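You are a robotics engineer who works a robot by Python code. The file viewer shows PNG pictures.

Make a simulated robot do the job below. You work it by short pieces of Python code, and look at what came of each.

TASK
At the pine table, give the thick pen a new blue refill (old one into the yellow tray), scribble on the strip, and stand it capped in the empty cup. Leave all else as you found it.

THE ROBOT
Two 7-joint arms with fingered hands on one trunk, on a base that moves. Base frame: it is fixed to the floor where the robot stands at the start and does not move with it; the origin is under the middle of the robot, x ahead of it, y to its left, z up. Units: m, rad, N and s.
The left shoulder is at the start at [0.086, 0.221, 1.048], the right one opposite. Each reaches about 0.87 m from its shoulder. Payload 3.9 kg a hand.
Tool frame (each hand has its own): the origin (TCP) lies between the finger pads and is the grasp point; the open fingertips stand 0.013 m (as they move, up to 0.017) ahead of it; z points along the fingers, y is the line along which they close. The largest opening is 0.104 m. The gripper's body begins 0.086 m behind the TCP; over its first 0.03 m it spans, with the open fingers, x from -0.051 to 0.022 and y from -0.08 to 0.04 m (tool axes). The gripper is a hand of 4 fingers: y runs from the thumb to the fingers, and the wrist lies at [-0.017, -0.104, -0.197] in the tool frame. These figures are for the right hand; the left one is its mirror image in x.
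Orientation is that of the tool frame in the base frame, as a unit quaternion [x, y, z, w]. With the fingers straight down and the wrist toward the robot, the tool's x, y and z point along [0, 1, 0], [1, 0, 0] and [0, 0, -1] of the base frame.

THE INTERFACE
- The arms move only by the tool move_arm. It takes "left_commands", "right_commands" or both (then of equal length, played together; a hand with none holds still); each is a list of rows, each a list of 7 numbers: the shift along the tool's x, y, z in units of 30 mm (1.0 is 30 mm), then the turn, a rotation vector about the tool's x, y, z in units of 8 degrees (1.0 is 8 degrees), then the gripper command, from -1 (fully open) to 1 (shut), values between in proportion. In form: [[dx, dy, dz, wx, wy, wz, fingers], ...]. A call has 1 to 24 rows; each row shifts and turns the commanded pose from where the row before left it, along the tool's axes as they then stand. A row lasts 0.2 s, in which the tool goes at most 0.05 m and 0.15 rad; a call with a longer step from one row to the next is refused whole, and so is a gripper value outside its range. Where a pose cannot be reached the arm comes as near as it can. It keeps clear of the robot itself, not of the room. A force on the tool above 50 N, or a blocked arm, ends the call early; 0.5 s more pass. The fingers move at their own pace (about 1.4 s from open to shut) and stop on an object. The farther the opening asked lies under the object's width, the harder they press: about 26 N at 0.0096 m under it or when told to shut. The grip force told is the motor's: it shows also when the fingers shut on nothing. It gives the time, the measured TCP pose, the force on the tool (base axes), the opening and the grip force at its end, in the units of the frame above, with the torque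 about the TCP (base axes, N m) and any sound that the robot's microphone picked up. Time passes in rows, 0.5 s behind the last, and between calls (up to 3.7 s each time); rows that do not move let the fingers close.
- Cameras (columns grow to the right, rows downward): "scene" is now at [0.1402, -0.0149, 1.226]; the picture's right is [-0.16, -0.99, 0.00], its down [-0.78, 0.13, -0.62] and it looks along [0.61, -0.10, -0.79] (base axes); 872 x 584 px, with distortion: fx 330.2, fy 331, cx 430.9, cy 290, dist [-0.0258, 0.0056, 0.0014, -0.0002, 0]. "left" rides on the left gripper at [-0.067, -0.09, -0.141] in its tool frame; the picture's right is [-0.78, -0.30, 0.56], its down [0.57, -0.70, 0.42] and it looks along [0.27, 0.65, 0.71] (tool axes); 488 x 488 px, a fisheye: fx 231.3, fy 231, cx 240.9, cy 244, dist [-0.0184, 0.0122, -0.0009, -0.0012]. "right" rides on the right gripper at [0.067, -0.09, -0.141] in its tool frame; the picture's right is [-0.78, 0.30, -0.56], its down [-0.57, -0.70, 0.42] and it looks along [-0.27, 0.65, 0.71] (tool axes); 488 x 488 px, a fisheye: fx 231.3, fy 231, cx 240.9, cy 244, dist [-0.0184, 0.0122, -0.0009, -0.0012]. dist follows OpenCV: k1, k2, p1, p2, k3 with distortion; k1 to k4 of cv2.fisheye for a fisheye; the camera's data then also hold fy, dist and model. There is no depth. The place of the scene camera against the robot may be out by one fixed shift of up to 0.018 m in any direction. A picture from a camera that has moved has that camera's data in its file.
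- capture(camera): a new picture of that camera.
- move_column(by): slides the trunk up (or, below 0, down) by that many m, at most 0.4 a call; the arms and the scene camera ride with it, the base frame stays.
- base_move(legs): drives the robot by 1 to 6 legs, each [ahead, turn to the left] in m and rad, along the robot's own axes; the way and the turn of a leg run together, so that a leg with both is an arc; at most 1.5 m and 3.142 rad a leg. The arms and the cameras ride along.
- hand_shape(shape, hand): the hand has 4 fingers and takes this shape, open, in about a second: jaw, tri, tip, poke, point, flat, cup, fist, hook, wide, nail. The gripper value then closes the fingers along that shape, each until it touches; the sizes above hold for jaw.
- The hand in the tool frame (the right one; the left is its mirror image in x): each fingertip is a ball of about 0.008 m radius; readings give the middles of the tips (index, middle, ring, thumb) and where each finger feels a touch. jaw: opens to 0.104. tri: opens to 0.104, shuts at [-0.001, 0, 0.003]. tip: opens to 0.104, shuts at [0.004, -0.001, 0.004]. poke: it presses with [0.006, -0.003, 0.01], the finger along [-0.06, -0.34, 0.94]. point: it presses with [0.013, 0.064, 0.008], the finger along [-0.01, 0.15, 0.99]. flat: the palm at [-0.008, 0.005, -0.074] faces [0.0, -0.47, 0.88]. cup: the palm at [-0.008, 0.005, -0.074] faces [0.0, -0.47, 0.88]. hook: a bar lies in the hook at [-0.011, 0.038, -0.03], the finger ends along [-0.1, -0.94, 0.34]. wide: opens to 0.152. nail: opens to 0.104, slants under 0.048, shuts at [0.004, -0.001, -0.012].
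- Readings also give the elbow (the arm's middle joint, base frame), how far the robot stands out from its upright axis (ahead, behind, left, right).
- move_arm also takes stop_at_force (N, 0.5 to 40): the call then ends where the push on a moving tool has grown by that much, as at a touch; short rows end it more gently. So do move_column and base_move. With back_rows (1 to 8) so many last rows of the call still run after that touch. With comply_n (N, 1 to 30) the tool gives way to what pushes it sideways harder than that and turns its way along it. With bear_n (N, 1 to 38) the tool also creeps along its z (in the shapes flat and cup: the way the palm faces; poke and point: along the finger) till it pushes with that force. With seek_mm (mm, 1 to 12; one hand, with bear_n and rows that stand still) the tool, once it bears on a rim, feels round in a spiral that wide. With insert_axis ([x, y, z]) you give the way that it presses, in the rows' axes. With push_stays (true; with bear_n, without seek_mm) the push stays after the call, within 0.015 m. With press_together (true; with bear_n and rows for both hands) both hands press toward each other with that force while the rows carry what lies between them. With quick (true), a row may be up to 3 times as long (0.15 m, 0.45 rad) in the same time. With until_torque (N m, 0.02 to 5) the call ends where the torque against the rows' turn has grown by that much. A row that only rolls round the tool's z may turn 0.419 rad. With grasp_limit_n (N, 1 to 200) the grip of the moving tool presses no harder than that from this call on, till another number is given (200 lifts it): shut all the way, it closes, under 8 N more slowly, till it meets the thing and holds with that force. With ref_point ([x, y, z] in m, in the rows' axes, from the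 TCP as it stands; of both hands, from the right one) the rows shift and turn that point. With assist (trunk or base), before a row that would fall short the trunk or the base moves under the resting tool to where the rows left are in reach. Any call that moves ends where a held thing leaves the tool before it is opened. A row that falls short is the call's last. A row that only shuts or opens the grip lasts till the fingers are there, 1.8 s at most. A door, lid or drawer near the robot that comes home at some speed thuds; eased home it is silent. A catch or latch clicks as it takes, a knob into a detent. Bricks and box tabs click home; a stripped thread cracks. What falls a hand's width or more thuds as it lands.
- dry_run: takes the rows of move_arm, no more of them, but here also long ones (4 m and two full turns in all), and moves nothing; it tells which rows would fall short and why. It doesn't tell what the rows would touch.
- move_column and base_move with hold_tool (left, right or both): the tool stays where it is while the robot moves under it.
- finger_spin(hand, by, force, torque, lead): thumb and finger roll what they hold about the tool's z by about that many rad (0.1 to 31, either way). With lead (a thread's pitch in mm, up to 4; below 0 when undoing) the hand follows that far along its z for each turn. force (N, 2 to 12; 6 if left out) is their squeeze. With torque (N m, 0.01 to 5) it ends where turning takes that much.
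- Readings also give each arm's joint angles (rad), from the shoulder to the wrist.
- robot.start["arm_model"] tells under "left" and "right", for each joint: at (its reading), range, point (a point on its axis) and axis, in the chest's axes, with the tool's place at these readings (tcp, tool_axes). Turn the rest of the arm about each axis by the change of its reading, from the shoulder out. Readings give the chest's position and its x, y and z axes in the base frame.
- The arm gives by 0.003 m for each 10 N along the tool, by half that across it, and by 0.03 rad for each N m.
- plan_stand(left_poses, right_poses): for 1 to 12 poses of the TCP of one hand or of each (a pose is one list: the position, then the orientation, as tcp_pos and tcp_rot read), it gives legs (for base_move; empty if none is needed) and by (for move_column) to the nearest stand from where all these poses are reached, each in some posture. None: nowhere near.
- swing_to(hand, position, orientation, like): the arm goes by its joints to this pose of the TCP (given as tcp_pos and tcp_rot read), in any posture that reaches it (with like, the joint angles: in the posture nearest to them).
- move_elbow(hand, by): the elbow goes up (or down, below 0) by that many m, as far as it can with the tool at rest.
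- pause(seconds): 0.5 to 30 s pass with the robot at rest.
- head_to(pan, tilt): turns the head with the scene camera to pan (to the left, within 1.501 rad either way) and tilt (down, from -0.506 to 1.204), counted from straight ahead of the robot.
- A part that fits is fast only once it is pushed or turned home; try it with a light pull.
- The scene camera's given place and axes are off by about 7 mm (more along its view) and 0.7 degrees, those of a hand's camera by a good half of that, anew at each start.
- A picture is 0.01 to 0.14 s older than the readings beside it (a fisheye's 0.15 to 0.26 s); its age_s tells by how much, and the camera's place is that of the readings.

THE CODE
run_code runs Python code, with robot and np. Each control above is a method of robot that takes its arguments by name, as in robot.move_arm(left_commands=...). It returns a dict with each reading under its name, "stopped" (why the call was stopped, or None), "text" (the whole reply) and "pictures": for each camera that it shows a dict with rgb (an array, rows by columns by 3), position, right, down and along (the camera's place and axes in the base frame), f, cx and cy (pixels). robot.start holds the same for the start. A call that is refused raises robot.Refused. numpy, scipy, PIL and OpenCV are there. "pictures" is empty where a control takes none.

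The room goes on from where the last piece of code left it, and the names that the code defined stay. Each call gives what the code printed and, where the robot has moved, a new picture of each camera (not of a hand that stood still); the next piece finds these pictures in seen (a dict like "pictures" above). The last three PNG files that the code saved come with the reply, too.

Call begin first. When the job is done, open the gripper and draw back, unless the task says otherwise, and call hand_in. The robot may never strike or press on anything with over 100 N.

Request:
begin()

```text
The code runs in /workdir/runs/start0.
time: 0.0
left_tcp_pos: [0.599, 0.0948, 0.9342]
left_tcp_rot: [0.707, 0.707, 0.0, 0.0]
left_contact_force: [-0.6, -0.6, 0.4]
left_torque: [-0.03, -0.01, -0.02]
left_finger_gap: 0.1036
left_grip_force: 0.2
left_shape: jaw
left_fingertips: [[-0.0117, 0.0591, 0.0031], [0.0107, 0.0595, 0.0041], [0.0351, 0.0607, 0.0], [0.0004, -0.0607, 0.0004]]
left_joint angles: [0.855, 0.482, -0.478, 1.95, 0.483, -1.883, 0.834]
left_elbow: [0.3187, 0.3081, 0.8999]
right_tcp_pos: [0.4435, -0.2993, 0.8742]
right_tcp_rot: [0.707, 0.707, 0.001, 0.0]
right_contact_force: [0.5, -0.2, -0.1]
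right_torque: [-0.04, 0.01, 0.04]
right_finger_gap: 0.1037
right_grip_force: 0.2
right_shape: jaw
right_fingertips: [[0.0122, 0.0585, 0.0041], [-0.0112, 0.06, 0.0039], [-0.0354, 0.0595, 0.0003], [0.0009, -0.0595, 0.0008]]
right_joint angles: [0.161, 0.333, 0.145, 2.51, 0.372, -2.011, 0.232]
right_elbow: [0.1479, -0.3195, 0.7768]
trunk travel left (down, up): [-0.494, 0.446]
robot x, y, heading: [-0.002, -0.0023, -0.002]
stands out: [0.676, 0.235, 0.38, 0.384]
chest position: [0.0005, 0.0003, 1.0425]
chest axes: [[1.0, 0.0, -0.0002], [0.0, 1.0, 0.0], [0.0002, 0.0, 1.0]]
head pan, tilt: [-0.164, 0.906]
at 0 s; pictures: scene, right, left
```

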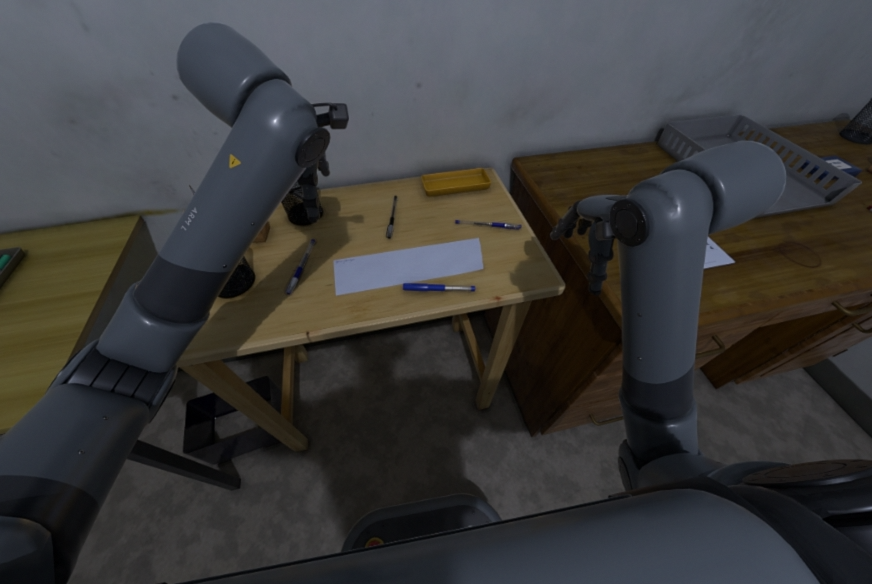

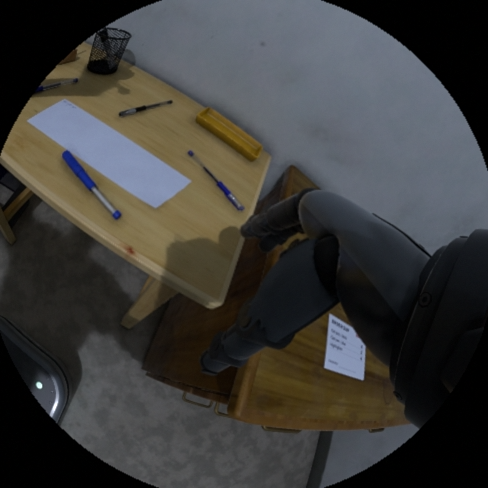

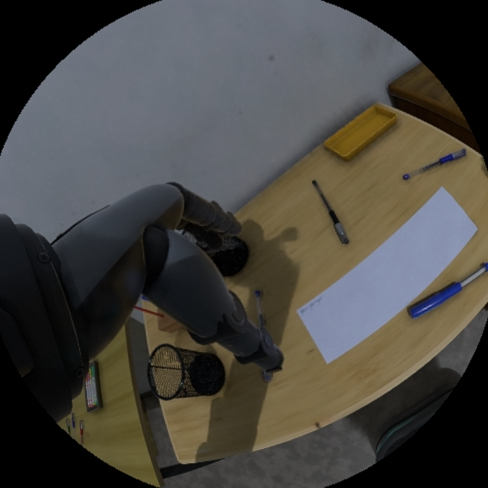

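```python
import numpy as np, cv2, json
from PIL import Image
s=robot.start
print(s.keys())
for k,v in s['pictures'].items():
    print(k,{a:(b if a!='rgb' else b.shape) for a,b in v.items()})
print(s['arm_model'])
def crop(p,x0,y0,x1,y1,sc,name,gamma=1.0):
    im=p['rgb'] if isinstance(p,dict) else p
    im=np.asarray(im)[y0:y1,x0:x1]
    im=cv2.resize(im,None,fx=sc,fy=sc,interpolation=cv2.INTER_CUBIC)
    if gamma!=1: im=(255*(im/255.)**gamma).astype(np.uint8)
    Image.fromarray(im).save(name)
crop(s['pictures']['scene'],170,140,590,380,3,'a.png',0.8)
crop(s['pictures']['left'],100,90,488,488,3,'b.png',0.8)
crop(s['pictures']['right'],0,0,300,320,3,'c.png',0.8)
print(dir(robot))
```

```text
dict_keys(['stopped', 'text', 'time', 'left_tcp_pos', 'left_tcp_rot', 'left_contact_force', 'left_torque', 'left_finger_gap', 'left_grip_force', 'left_shape', 'left_fingertips', 'left_joint angles', 'left_elbow', 'right_tcp_pos', 'right_tcp_rot', 'right_contact_force', 'right_torque', 'right_finger_gap', 'right_grip_force', 'right_shape', 'right_fingertips', 'right_joint angles', 'right_elbow', 'trunk travel left (down, up)', 'robot x, y, heading', 'stands out', 'chest position', 'chest axes', 'head pan, tilt', 'pictures', 'arm_model'])
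scene {'position': array([ 0.1402, -0.0149,  1.226 ]), 'right': array([-0.1625, -0.9867,  0.    ]), 'down': array([-0.777 ,  0.128 , -0.6163]), 'along': array([ 0.6081, -0.1001, -0.7875]), 'f': 330.2, 'cx': 430.9, 'cy': 290.0, 'fy': 331.0, 'dist': array([-0.0258,  0.0056,  0.0014, -0.0002,  0.    ]), 'model': 'radial', 'age_s': 0.049, 'rgb': (584, 872, 3)}
right {'position': array([ 0.3533, -0.2331,  1.0139]), 'right': array([ 0.2961, -0.7762,  0.5566]), 'down': array([-0.702 , -0.572 , -0.4242]), 'along': array([ 0.6477, -0.2652, -0.7143]), 'f': 231.3, 'cx': 240.9, 'cy': 244.0, 'fy': 231.0, 'dist': array([-0.0184,  0.0122, -0.0009, -0.0012]), 'model': 'fisheye', 'age_s': 0.241, 'rgb': (488, 488, 3)}
left {'position': array([0.508 , 0.0263, 1.0738]), 'right': array([-0.2953, -0.7767, -0.5563]), 'down': array([-0.7019,  0.5715, -0.4252]), 'along': array([ 0.6482,  0.2649, -0.7139]), 'f': 231.3, 'cx': 240.9, 'cy': 244.0, 'fy': 231.0, 'dist': array([-0.0184,  0.0122, -0.0009, -0.0012]), 'model': 'fisheye', 'age_s': 0.238, 'rgb': (488, 488, 3)}
{'left': {'at': [0.85521, 0.48119, -0.47892, 1.94866, 0.48293, -1.88338, 0.83514], 'range': [[-1.15192, 2.96706], [-0.40143, 2.56563], [-2.56563, 2.56563], [0.03491, 2.51327], [-2.86234, 2.86234], [-2.00713, 2.00713], [-3.00197, 3.00197]], 'point': [[0.0698, 0.1536, 0.0001], [0.0853, 0.221, 0.0068], [0.1497, 0.2525, -0.042], [0.3192, 0.3076, -0.1425], [0.3824, 0.234, -0.0844], [0.4942, 0.1118, 0.089], [0.5273, 0.1119, 0.0451]], 'axis': [[0.0, -0.9554, -0.2955], [0.656, -0.223, 0.7211], [-0.7424, -0.3629, 0.5632], [-0.1816, -0.7002, -0.6905], [-0.3254, 0.7054, -0.6297], [-0.5917, -0.6714, -0.4462], [-0.6017, -0.0006, 0.7987]], 'slides': [False, False, False, False, False, False, False], 'tcp': [0.5986, 0.0951, -0.1076], 'tool_axes': [[-0.0007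, 1.0, 0.0002], [1.0, 0.0007, -0.0001], [-0.0001, 0.0002, -1.0]]}, 'right': {'at': [0.16109, 0.33371, 0.14434, 2.50943, 0.37263, -2.0101, 0.23265], 'range': [[-1.15192, 2.96706], [-0.40143, 2.56563], [-2.56563, 2.56563], [0.03491, 2.51327], [-2.86234, 2.86234], [-2.00713, 2.00713], [-3.00197, 3.00197]], 'point': [[0.0698, -0.1535, 0.0001], [0.0731, -0.2229, 0.0003], [0.0871, -0.251, -0.0805], [0.1486, -0.3192, -0.2634], [0.2237, -0.3043, -0.1801], [0.3386, -0.3158, 0.03], [0.3718, -0.3158, -0.0139]], 'axis': [[0.0, -0.9553, 0.2956], [-0.987, -0.0474, -0.1534], [0.1605, -0.3238, -0.9324], [-0.1474, -0.9419, 0.3017], [0.4472, 0.2086, 0.8698], [0.1839, -0.9731, 0.1388], [0.6021, -0.0001, -0.7985]], 'slides': [False, False, False, False, False, False, False], 'tcp': [0.4432, -0.2991, -0.1665], 'tool_axes': [[0.0002, 1.0, 0.0], [1.0, -0.0002, 0.0003], [0.0003, 0.0, -1.0]]}}
['Refused', '__class__', '__delattr__', '__dict__', '__dir__', '__doc__', '__eq__', '__firstlineno__', '__format__', '__ge__', '__getattr__', '__getattribute__', '__getstate__', '__gt__', '__hash__', '__init__', '__init_subclass__', '__le__', '__lt__', '__module__', '__ne__', '__new__', '__reduce__', '__reduce_ex__', '__repr__', '__setattr__', '__sizeof__', '__static_attributes__', '__str__', '__subclasshook__', '__weakref__', '_answer', '_n', 'start']
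at 0 s; pictures: a.png, b.png, c.png
```

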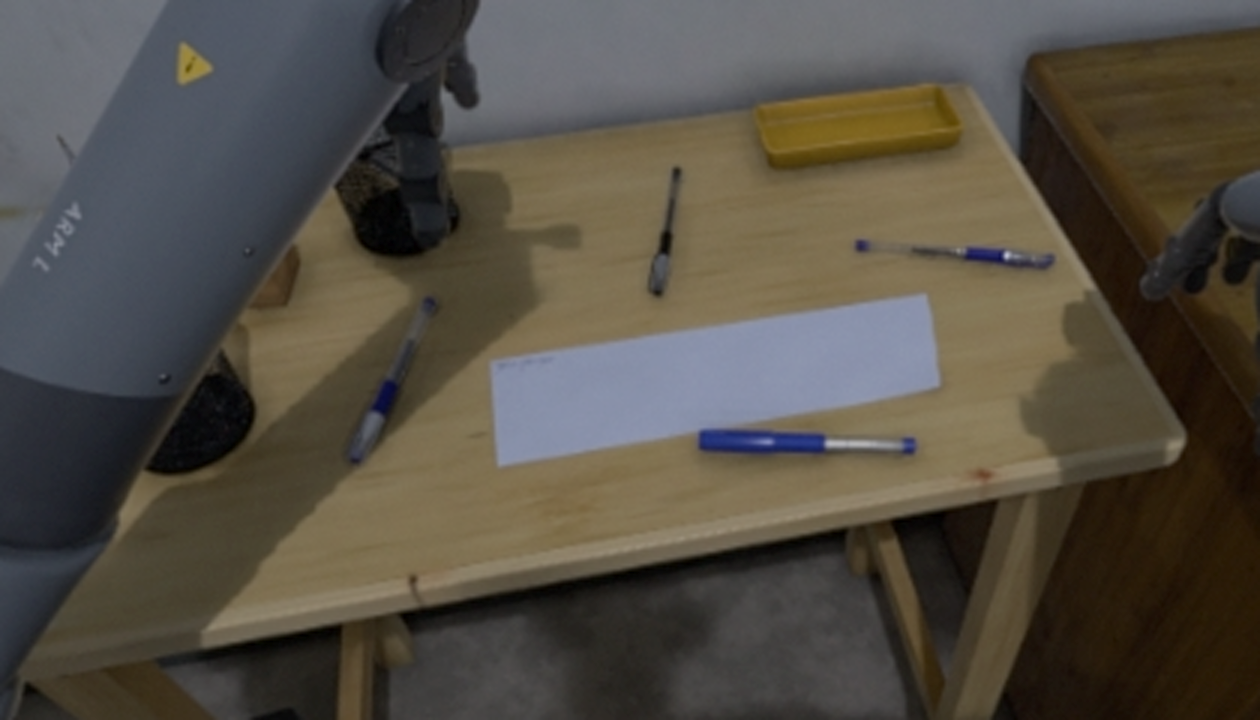

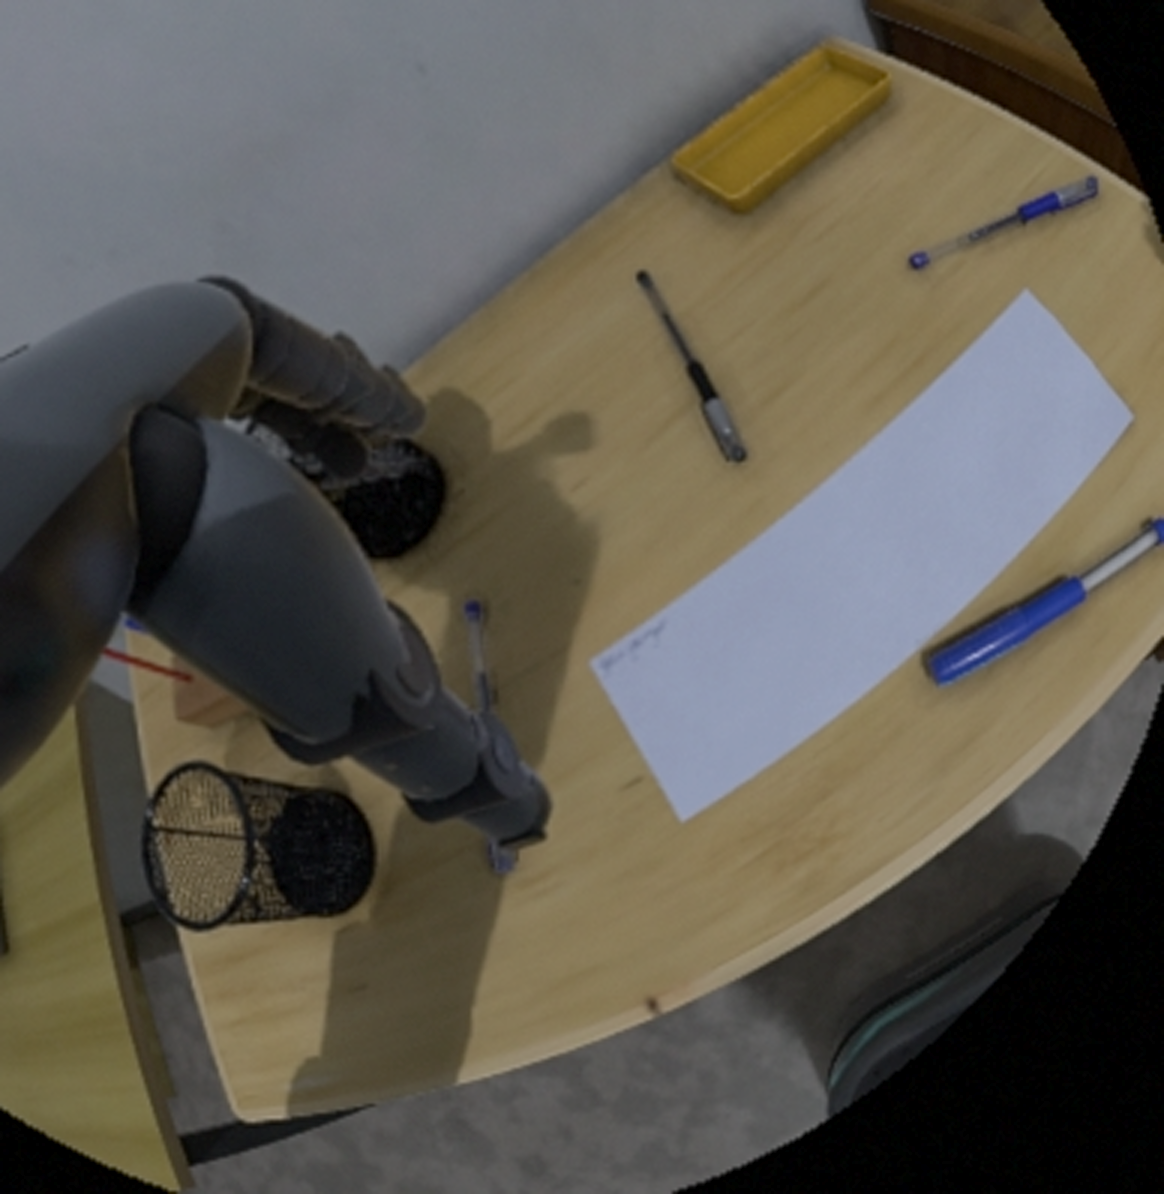

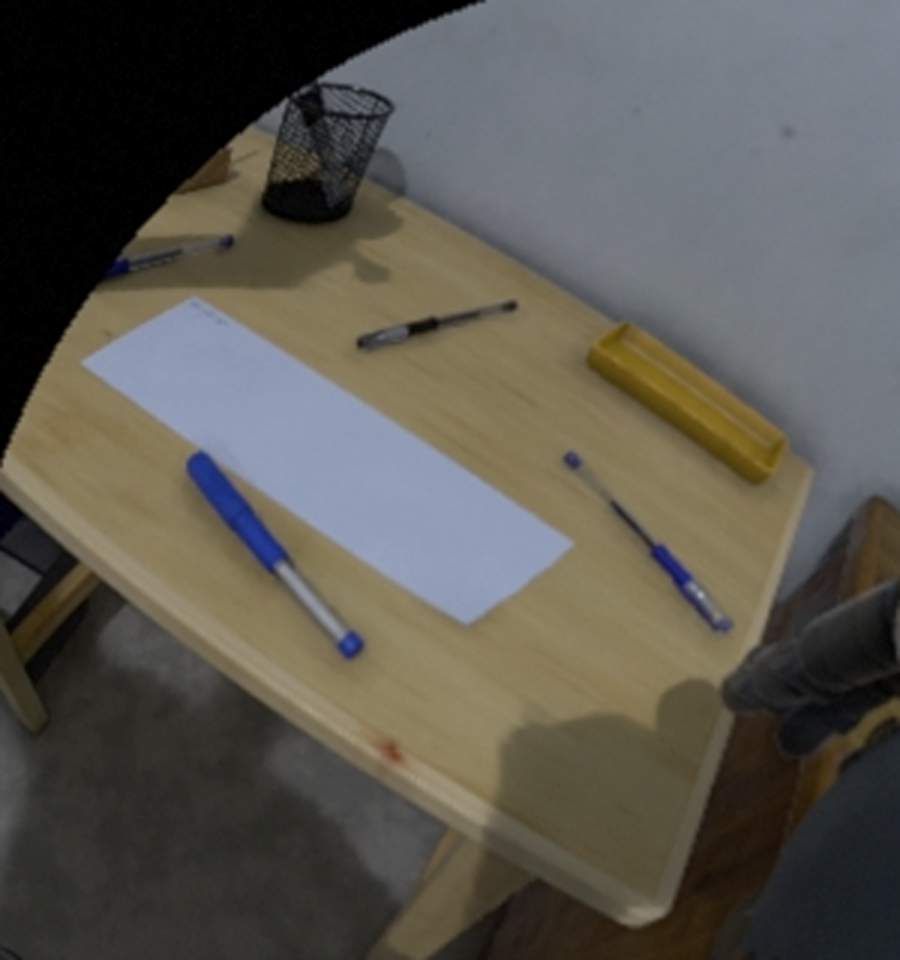

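```python
from scipy.spatial.transform import Rotation as Rot
np.set_printoptions(precision=4,suppress=True,linewidth=150)
def KD(p):
    K=np.array([[p['f'],0,p['cx']],[0,p.get('fy',p['f']),p['cy']],[0,0,1.]]);return K,np.array(p['dist'],float)
def CR(p):
    R=np.array([p['right'],p['down'],p['along']],float).T
    u,_,vt=np.linalg.svd(R);return u@vt
def ray(p,uv):
    K,D=KD(p);pt=np.array([[uv]],float)
    if p['model']=='fisheye':
        x=(uv[0]-K[0,2])/K[0,0];y=(uv[1]-K[1,2])/K[1,1];td=np.hypot(x,y);t=td
        for _ in range(20): t=td/(1+D[0]*t**2+D[1]*t**4+D[2]*t**6+D[3]*t**8)
        d=np.array([np.sin(t)*x/max(td,1e-9),np.sin(t)*y/max(td,1e-9),np.cos(t)])
    else:
        n=cv2.undistortPoints(pt,K,D)[0,0];d=np.array([n[0],n[1],1.])
    d=CR(p)@d
    return np.array(p['position'],float),d/np.linalg.norm(d)
def proj(p,X):
    X=np.atleast_2d(np.array(X,float));K,D=KD(p)
    c=(X-np.array(p['position']))@CR(p)
    if p['model']=='fisheye':
        r=np.hypot(c[:,0],c[:,1]);t=np.arctan2(r,c[:,2]);td=t*(1+D[0]*t**2+D[1]*t**4+D[2]*t**6+D[3]*t**8)
        o=np.stack([K[0,0]*td*c[:,0]/np.maximum(r,1e-12)+K[0,2],K[1,1]*td*c[:,1]/np.maximum(r,1e-12)+K[1,2]],1)
    else:
        x=c[:,0]/c[:,2];y=c[:,1]/c[:,2];r2=x*x+y*y;f=1+D[0]*r2+D[1]*r2**2+D[4]*r2**3
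        xd=x*f+2*D[2]*x*y+D[3]*(r2+2*x*x);yd=y*f+D[2]*(r2+2*y*y)+2*D[3]*x*y
        o=np.stack([K[0,0]*xd+K[0,2],K[1,1]*yd+K[1,2]],1)
    return o if len(o)>1 else o[0]
def onz(p,uv,z):
    o,d=ray(p,uv);return o+d*(z-o[2])/d[2]
def tri(*obs):
    A=np.zeros((3,3));b=np.zeros(3);rs=[ray(p,uv) for p,uv in obs]
    for o,d in rs:
        M=np.eye(3)-np.outer(d,d);A+=M;b+=M@o
    X=np.linalg.solve(A,b)
    return X,np.array([np.linalg.norm(np.cross(X-o,d)) for o,d in rs])
P0=s['pictures'];S,L,Rr=P0['scene'],P0['left'],P0['right']
def c_(x0,y0,sc): return lambda u,v:(x0+(u+.5)/sc-.5,y0+(v+.5)/sc-.5)
a=c_(170,140,3);b=c_(100,90,3);c=c_(0,0,3)
pts={'stripFL':(a(490,361),b(590,663),c(193,297)),'stripNL':(a(499,466),b(682,821),c(81,362)),'stripFR':(a(926,294),b(1027,289),c(574,544)),'stripNR':(a(940,386),b(1134,418),c(467,624)),
'pencap':(a(701,440),b(935,668),c(197,460)),'penend':(a(910,446),b(1160,530),c(350,645)),
'blackend':(a(677,171),b(643,275),c(513,305)),'blueend':(a(861,246),b(917,261),c(571,460)),'blue2end':(a(430,304),b(474,609),c(228,241))}
for k,(u,v,w) in pts.items():
    print(k,tri((S,u),(L,v),(Rr,w)),tri((L,v),(Rr,w))[0])
```

```text
stripFL (array([0.6264, 0.1073, 0.7436]), array([0.0049, 0.0025, 0.003 ])) [0.627  0.1073 0.7471]
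stripNL (array([0.5326, 0.0994, 0.7453]), array([0.0037, 0.0013, 0.0027])) [0.5335 0.0994 0.7481]
stripFR (array([ 0.6449, -0.2054,  0.743 ]), array([0.008 , 0.0063, 0.0019])) [ 0.6449 -0.2071  0.7479]
stripNR (array([ 0.5523, -0.1909,  0.7473]), array([0.0071, 0.0059, 0.0015])) [ 0.5522 -0.1929  0.7521]
pencap (array([ 0.5276, -0.0286,  0.7529]), array([0.0047, 0.0045, 0.0026])) [ 0.5281 -0.0304  0.7581]
penend (array([ 0.5036, -0.1577,  0.7508]), array([0.0063, 0.0062, 0.0008])) [ 0.5038 -0.1597  0.7559]
blackend (array([ 0.8163, -0.0393,  0.7469]), array([0.0091, 0.0055, 0.0039])) [ 0.8171 -0.0398  0.7521]
blueend (array([ 0.7016, -0.1686,  0.7457]), array([0.0081, 0.0061, 0.0025])) [ 0.7016 -0.1698  0.751 ]
blue2end (array([0.6872, 0.1509, 0.748 ]), array([0.0071, 0.0039, 0.0034])) [0.6894 0.1526 0.7505]
at 0 s; pictures: none, as the robot has not moved
```

```python
ST={'r':s}
def upd(r):
    if 'left_tcp_pos' in r: ST['r']=r
    return r
def pose(h):
    r=ST['r'];return np.array(r[h+'_tcp_pos'],float),Rot.from_quat(r[h+'_tcp_rot']).as_matrix()
G={'left':-1.,'right':-1.}
def mkrows(p0,R0,p1,R1,g,step=0.03,ang=0.12,n=None):
    rv=Rot.from_matrix(R0.T@R1).as_rotvec()
    if n is None: n=max(1,int(np.ceil(np.linalg.norm(p1-p0)/step)),int(np.ceil(np.linalg.norm(rv)/ang)))
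    rows=[];R=R0.copy();dp=(p1-p0)/n
    for i in range(n):
        rows.append(list(R.T@dp/0.03)+list(rv/n/np.radians(8))+[g])
        R=R@Rot.from_rotvec(rv/n).as_matrix()
    return [[float(x) for x in r] for r in rows]
def brief(r,hs=('left','right')):
    for h in hs:
        print(h,'p',np.array(r[h+'_tcp_pos']),'q',r[h+'_tcp_rot'],'F',r[h+'_contact_force'],'T',r[h+'_torque'],'gap',r[h+'_finger_gap'],'gf',r[h+'_grip_force'])
    if r.get('stopped'): print('STOPPED',r['stopped'])
    for l in r['text'].split('\n'):
        k=l.split(':')[0]
        if k not in s and k.strip(): print('  >',l)
def mv(h,rows,**kw):
    r=None
    for i in range(0,len(rows),24):
        r=upd(robot.move_arm(**{h+'_commands':rows[i:i+24]},**kw))
        if r['stopped']: break
    G[h]=rows[-1][6]
    return r
def goto(h,p=None,R=None,g=None,step=0.03,ang=0.12,hold=0,v=True,**kw):
    p0,R0=pose(h);p=p0 if p is None else np.array(p,float);R=R0 if R is None else R;g=G[h] if g is None else g
    rows=mkrows(p0,R0,p,R,g,step,ang)+[[0,0,0,0,0,0,g]]*hold
    r=mv(h,rows,**kw)
    if v:
        brief(r,(h,));p1,R1=pose(h)
        print('   err mm',(p1-p)*1000,'deg',np.degrees(np.linalg.norm(Rot.from_matrix(R1.T@R).as_rotvec())).round(2))
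    return r
def dry(h,p,R):
    p0,R0=pose(h);rows=mkrows(p0,R0,np.array(p,float),R,G[h],n=8)
    return robot.dry_run(**{h+'_commands':rows})['text']
RD=np.array([[0,1,0],[1,0,0],[0,0,-1.]]).T
def Rz(d): return Rot.from_euler('z',d,degrees=True).as_matrix()
def Ry(d): return Rot.from_euler('y',d,degrees=True).as_matrix()
def Rx(d): return Rot.from_euler('x',d,degrees=True).as_matrix()
def cap(c): return robot.capture(camera=c)['pictures'][c]
r=goto('left',[0.56,0.10,0.99],RD)
r=goto('left',[0.50,0.33,0.99],Rz(-10)@RD)
print(r['text'])
```

```text
left p [0.5602 0.0977 0.9886] q [0.706, 0.708, 0.001, 0.0] F [1.4, -0.3, -0.6] T [-0.02, -0.01, 0.01] gap 0.1036 gf 0.0
  > left joints allow a turn about the tool's z of: [2.967, -2.443]
   err mm [ 0.2 -2.3 -1.4] deg 0.2
left p [0.4999 0.3342 0.9898] q [0.767, 0.641, -0.003, 0.003] F [0.4, -0.1, 0.6] T [-0.03, 0.01, 0.01] gap 0.1036 gf 0.1
  > left joints allow a turn about the tool's z of: [2.094, -2.793]
   err mm [-0.1  4.2 -0.2] deg 0.54
time: 3.2
left_tcp_pos: [0.4999, 0.3342, 0.9898]
left_tcp_rot: [0.767, 0.641, -0.003, 0.003]
left_contact_force: [0.4, -0.1, 0.6]
left_torque: [-0.03, 0.01, 0.01]
left_finger_gap: 0.1036
left_grip_force: 0.1
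left_shape: jaw
left_fingertips: [[-0.0117, 0.0591, 0.0031], [0.0107, 0.0595, 0.0041], [0.0351, 0.0607, 0.0], [0.0004, -0.0607, 0.0004]]
left_joint angles: [0.319, 1.182, 0.26, 2.236, 1.276, -1.679, 0.475]
left_elbow: [0.1596, 0.4897, 0.9518]
right_tcp_pos: [0.4437, -0.2991, 0.8741]
right_tcp_rot: [0.707, 0.707, 0.001, 0.0]
right_contact_force: [-0.6, -0.8, -1.0]
right_torque: [0.02, 0.01, -0.05]
right_finger_gap: 0.1037
right_grip_force: 0.1
right_shape: jaw
right_fingertips: [[0.0122, 0.0585, 0.0041], [-0.0112, 0.06, 0.0039], [-0.0351, 0.0599, 0.0002], [0.0009, -0.0595, 0.0008]]
right_joint angles: [0.162, 0.333, 0.145, 2.508, 0.374, -2.011, 0.232]
right_elbow: [0.1482, -0.3195, 0.7781]
left joints allow a turn about the tool's z of: [2.094, -2.793]
trunk travel left (down, up): [-0.494, 0.446]
robot x, y, heading: [-0.002, -0.0023, -0.002]
stands out: [0.579, 0.235, 0.567, 0.384]
chest position: [0.0005, 0.0004, 1.0422]
chest axes: [[1.0, 0.0001, -0.0002], [-0.0001, 1.0, -0.0002], [0.0002, 0.0002, 1.0]]
head pan, tilt: [-0.162, 0.906]
at 3 s; pictures: scene, left
```

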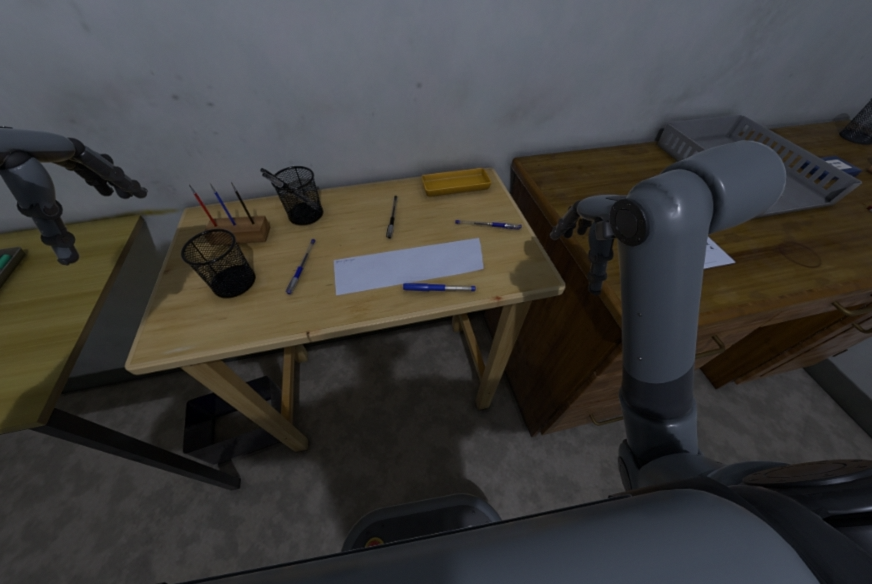

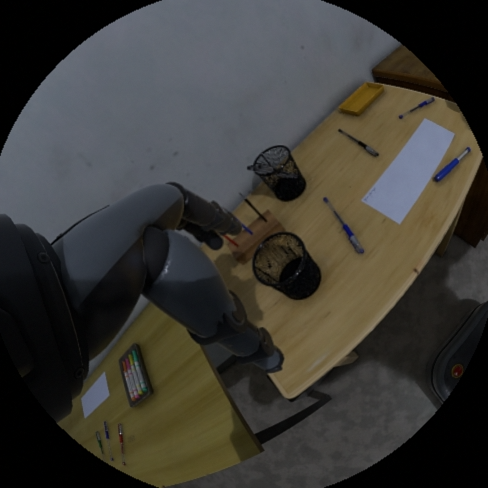

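```python
S1=seen['scene'];L1=seen['left']
crop(S1,165,150,345,310,6,'a.png',0.7)
crop(L1,200,130,380,310,6,'b.png',0.7)
crop(S1,390,265,490,310,10,'c.png',0.8)
```

```text
at 3 s; pictures: a.png, b.png, c.png
```

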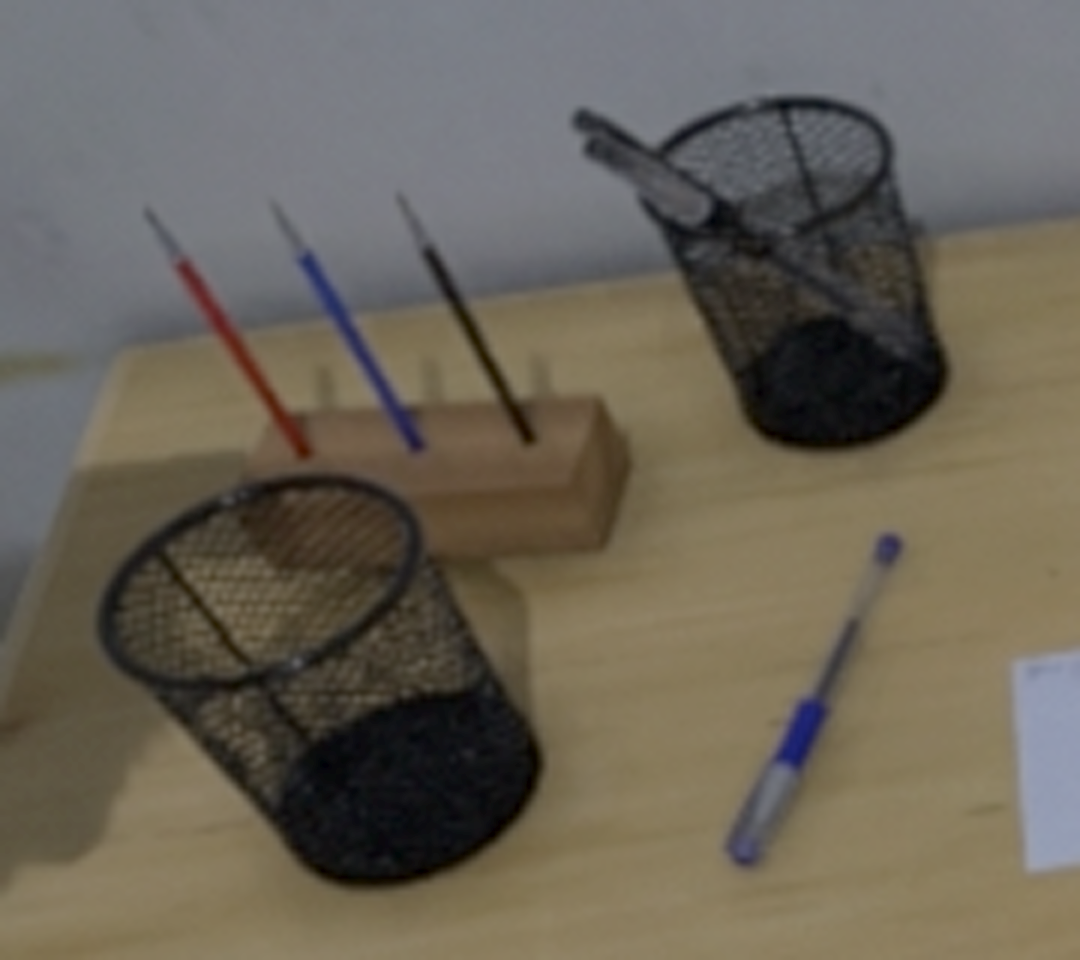

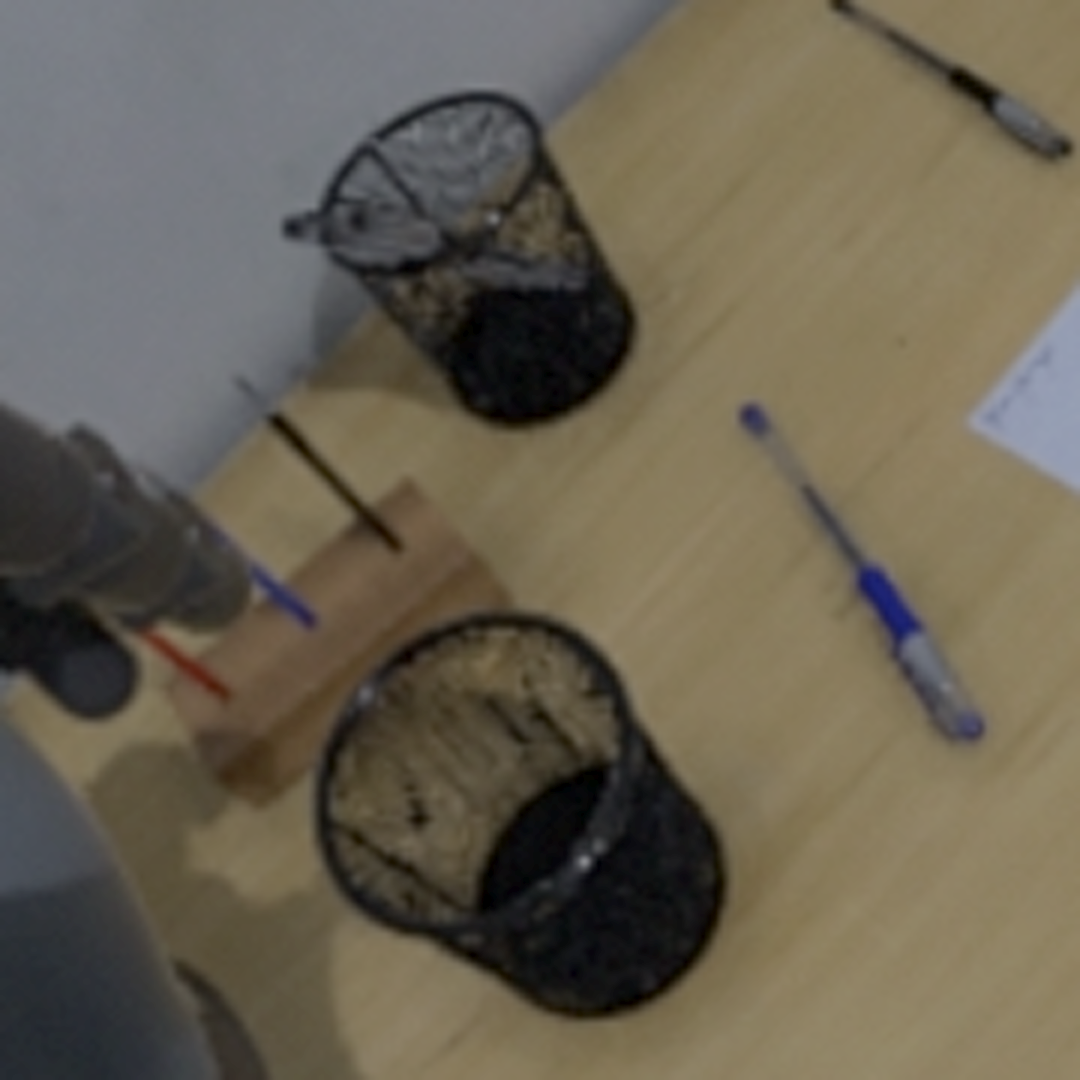

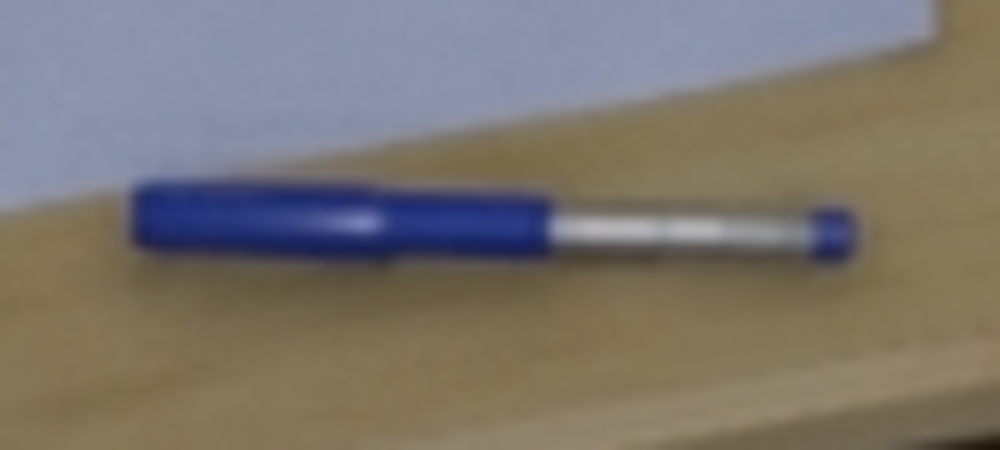

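```python
VIEWS=[]
def shot(c,keep=True):
    r=robot.capture(camera=c);p=r['pictures'][c]
    p=dict(p);p['cam']=c
    if c!='scene':
        p['tp'],p['tR']=pose(c)
    if keep: VIEWS.append(p)
    return p
r=robot.capture(camera='left');print(r.keys())
r=goto('right',[0.50,-0.20,0.86],RD)
r=goto('right',[0.52,-0.16,0.80],Rz(-10)@RD,hold=2)
p=shot('right');crop(p,0,100,300,400,4,'a.png',0.8)
```

```text
dict_keys(['stopped', 'text', 'taken', 'pictures'])
right p [ 0.5001 -0.2019  0.86  ] q [0.707, 0.707, -0.001, 0.0] F [-0.1, -0.6, 1.0] T [0.0, -0.02, 0.01] gap 0.1039 gf 0.0
  > right joints allow a turn about the tool's z of: [0.175, -4.189]
   err mm [ 0.1 -1.9  0. ] deg 0.11
right p [ 0.5176 -0.1587  0.8016] q [0.766, 0.643, -0.001, 0.003] F [-0.2, -1.0, -0.1] T [0.01, -0.03, 0.01] gap 0.1039 gf 0.1
  > left_mean force: [0.07, 0.33, -0.29]
  > right_mean force: [-0.27, 0.01, 0.0]
  > right joints allow a turn about the tool's z of: [0.698, -4.363]
   err mm [-2.4  1.3  1.6] deg 0.36
at 5 s; pictures: scene, right, a.png
```

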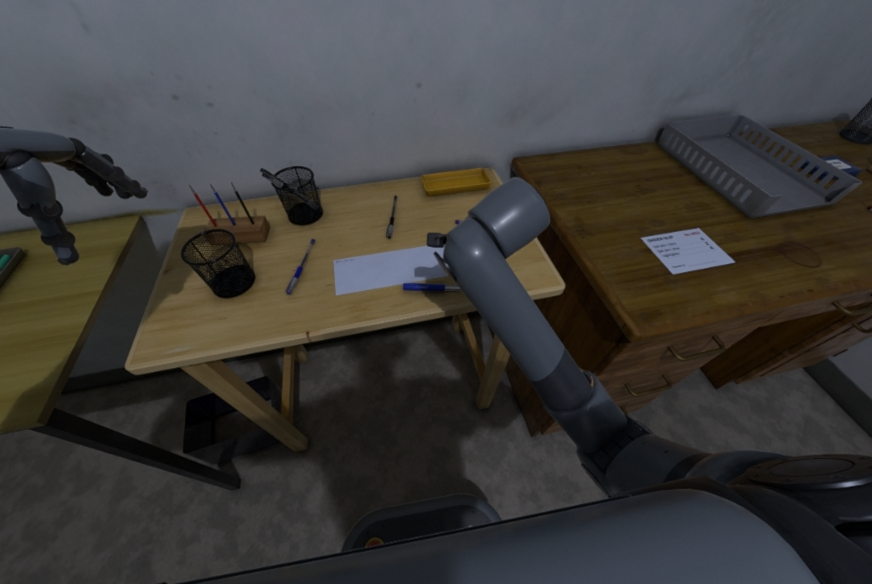

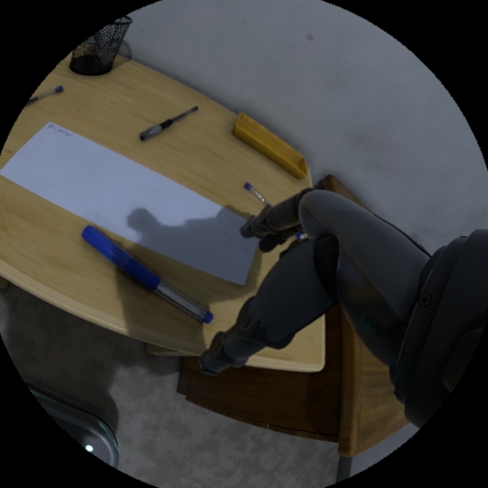

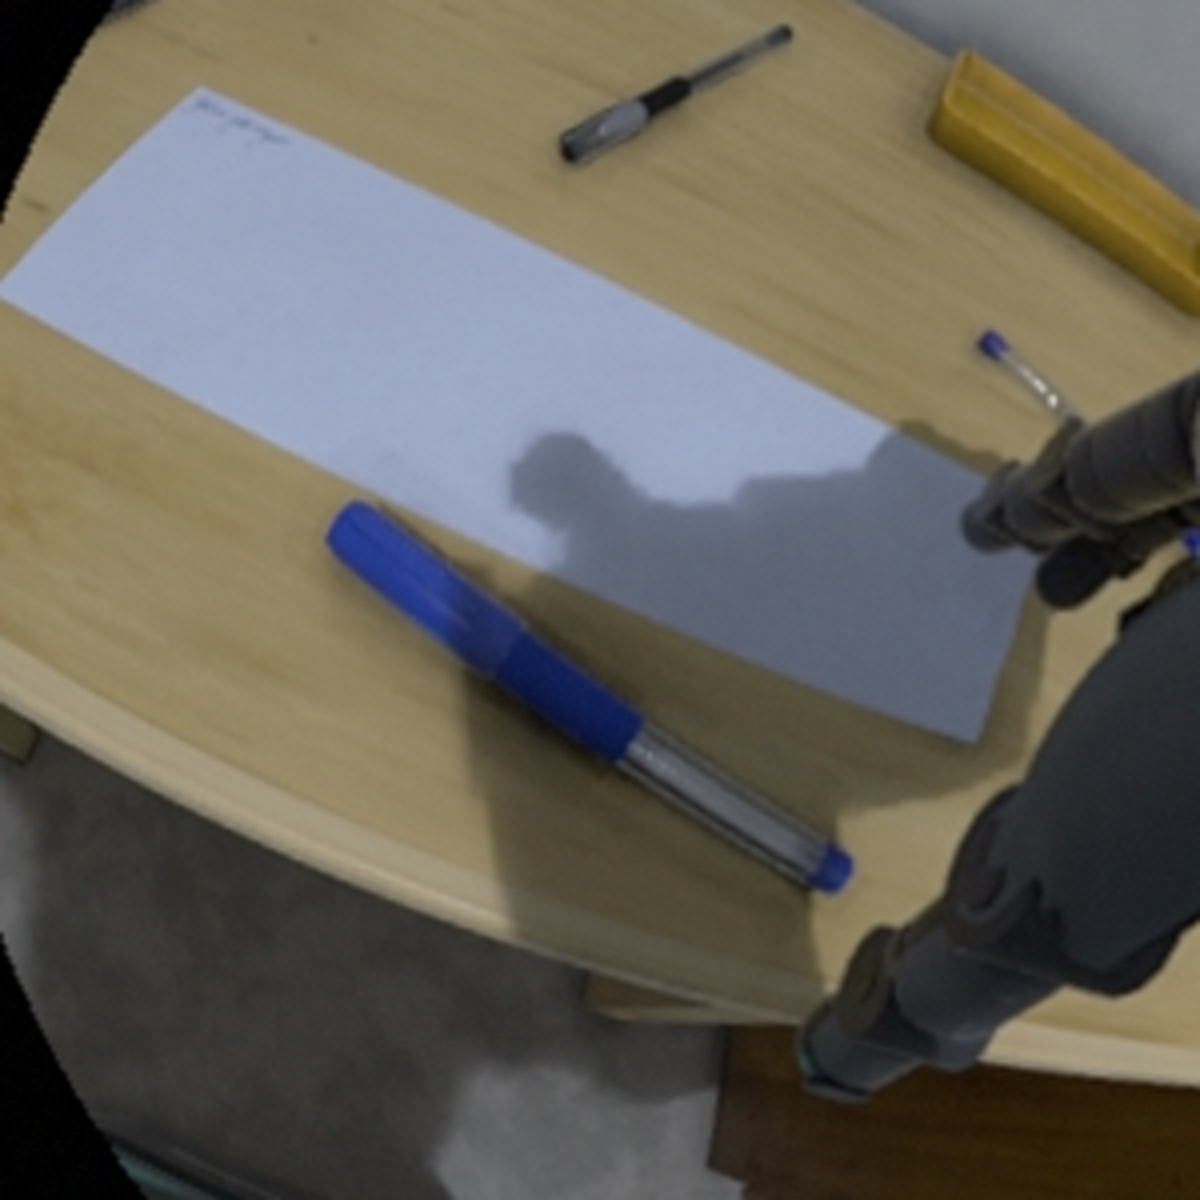

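```python
def settle(t=0.5): return upd(robot.pause(seconds=t))
settle();brief(ST['r'])
VIEWS.clear();shot('right');shot('scene')
ims=[]
for p_,R_ in [([0.56,-0.20,0.88],Rz(20)@RD),([0.60,-0.14,0.89],Rz(60)@RD),([0.66,-0.10,0.90],Rz(95)@RD),([0.64,-0.14,0.90],Rz(60)@Ry(-35)@RD),([0.58,-0.22,0.90],Rz(10)@Ry(-35)@RD),([0.56,-0.20,0.90],Rz(10)@Rx(35)@RD),([0.56,-0.20,0.86],Rz(-20)@RD)]:
    print(dry('right',p_,R_)[:200])
    goto('right',p_,R_,hold=2,v=False);r=settle();brief(r,('right',));print((pose('right')[0]-p_)*1000)
    ims.append(shot('right')['rgb'])
def sheet(ims,name,n=4,sc=1):
    ims=list(ims)
    while len(ims)%n: ims.append(np.zeros_like(ims[0]))
    im=np.vstack([np.hstack(ims[i:i+n]) for i in range(0,len(ims),n)])
    if sc!=1: im=cv2.resize(im,None,fx=sc,fy=sc,interpolation=cv2.INTER_CUBIC)
    Image.fromarray(im).save(name)
sheet(ims,'a.png')
```

```text
left p [0.4999 0.3339 0.9899] q [0.767, 0.642, -0.001, 0.002] F [0.1, 0.7, 0.3] T [0.02, 0.02, -0.03] gap 0.1036 gf 0.0
right p [ 0.5177 -0.1588  0.8016] q [0.766, 0.643, -0.002, 0.002] F [0.3, 0.0, -0.5] T [0.01, 0.02, 0.01] gap 0.1039 gf 0.0
  > left_mean force: [0.01, 0.35, -0.36]
  > right_mean force: [-0.63, -0.21, -0.09]
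every row is in reach
right fingertips at the last pose, as now bent (base frame): [[0.613, -0.168, 0.875], [0.622, -0.189, 0.874], [0.63, -0.212, 0.878], [0.505, -0.22, 0.877]]
right p [ 0.562  -0.199   0.8785] q [0.573, 0.82, 0.002, 0.002] F [-0.9, 0.4, 0.2] T [0.02, -0.01, 0.0] gap 0.1039 gf 0.1
  > left_mean force: [-0.03, 0.4, -0.09]
  > right_mean force: [0.03, 0.46, -0.33]
[ 2.   1.  -1.5]
every row is in reach
right fingertips at the last pose, as now bent (base frame): [[0.619, -0.084, 0.887], [0.64, -0.094, 0.886], [0.66, -0.106, 0.889], [0.57, -0.193, 0.889]]
right p [ 0.6009 -0.1397  0.8894] q [0.26, 0.966, 0.002, -0.003] F [0.2, 0.1, 0.2] T [0.01, -0.02, 0.01] gap 0.1039 gf 0.0
  > left_mean force: [-0.05, -0.39, 0.23]
  > right_mean force: [0.06, 0.11, 0.06]
[ 0.9  0.3 -0.6]
every row is in reach
right fingertips at the last pose, as now bent (base frame): [[0.642, -0.043, 0.897], [0.665, -0.04, 0.896], [0.689, -0.038, 0.9], [0.664, -0.161, 0.899]]
right p [ 0.6585 -0.1025  0.9   ] q [-0.042, 0.999, 0.0, -0.002] F [0.9, 0.5, 0.3] T [0.03, -0.04, -0.01] gap 0.1039 gf 0.1
  > left_mean force: [0.01, 0.12, 0.25]
  > right_mean force: [-0.33, -0.06, -0.34]
[-1.5 -2.5  0. ]
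every row is in reach
right fingertips at the last pose, as now bent (base frame): [[0.655, -0.089, 0.932], [0.676, -0.1, 0.932], [0.696, -0.114, 0.935], [0.617, -0.181, 0.865]]
right p [ 0.6419 -0.1391  0.9009] q [0.245, 0.922, 0.29, 0.079] F [-0.2, -0.9, -0.4] T [0.03, 0.01, -0.01] gap 0.1039 gf 0.1
  > left_mean force: [0.0, -0.22, 0.25]
  > right_mean force: [-0.08, -0.15, 0.39]
[1.9 0.9 0.9]
every row is in reach
right fingertips at the last pose, as now bent (base frame): [[0.626, -0.199, 0.931], [0.631, -0.222, 0.931], [0.633, -0.246, 0.934], [0.531, -0.228, 0.864]]
right p [ 0.5772 -0.2182  0.8993] q [0.613, 0.73, 0.23, 0.194] F [0.0, 0.0, 0.1] T [0.0, 0.02, 0.01] gap 0.1039 gf 0.0
  > left_mean force: [0.48, 0.1, 0.07]
  > right_mean force: [-0.49, 0.38, 0.02]
[-2.8  1.8 -0.7]
every row is in reach
right fingertips at the last pose, as now bent (base frame): [[0.618, -0.18, 0.905], [0.622, -0.198, 0.891], [0.626, -0.219, 0.88], [0.502, -0.211, 0.899]]
right p [ 0.5615 -0.201   0.9004] q [0.613, 0.731, 0.193, -0.229] F [0.2, -0.8, -0.1] T [-0.01, -0.02, 0.04] gap 0.1039 gf 0.1
  > left_mean force: [0.03, -0.02, -0.08]
  > right_mean force: [-0.13, -0.29, 0.14]
[ 1.5 -1.   0.4]
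every row is in reach
right fingertips at the last pose, as now bent (base frame): [[0.62, -0.209, 0.857], [0.613, -0.231, 0.856], [0.604, -0.254, 0.86], [0.504, -0.18, 0.859]]
right p [ 0.5593 -0.2013  0.8612] q [0.82, 0.573, 0.002, -0.002] F [0.9, 0.4, 0.1] T [-0.01, -0.01, 0.0] gap 0.1039 gf 0.1
  > left_mean force: [-0.27, -0.15, 0.05]
  > right_mean force: [0.29, 0.26, 0.13]
[-0.7 -1.3  1.2]
at 23 s; pictures: scene, right, a.png
```

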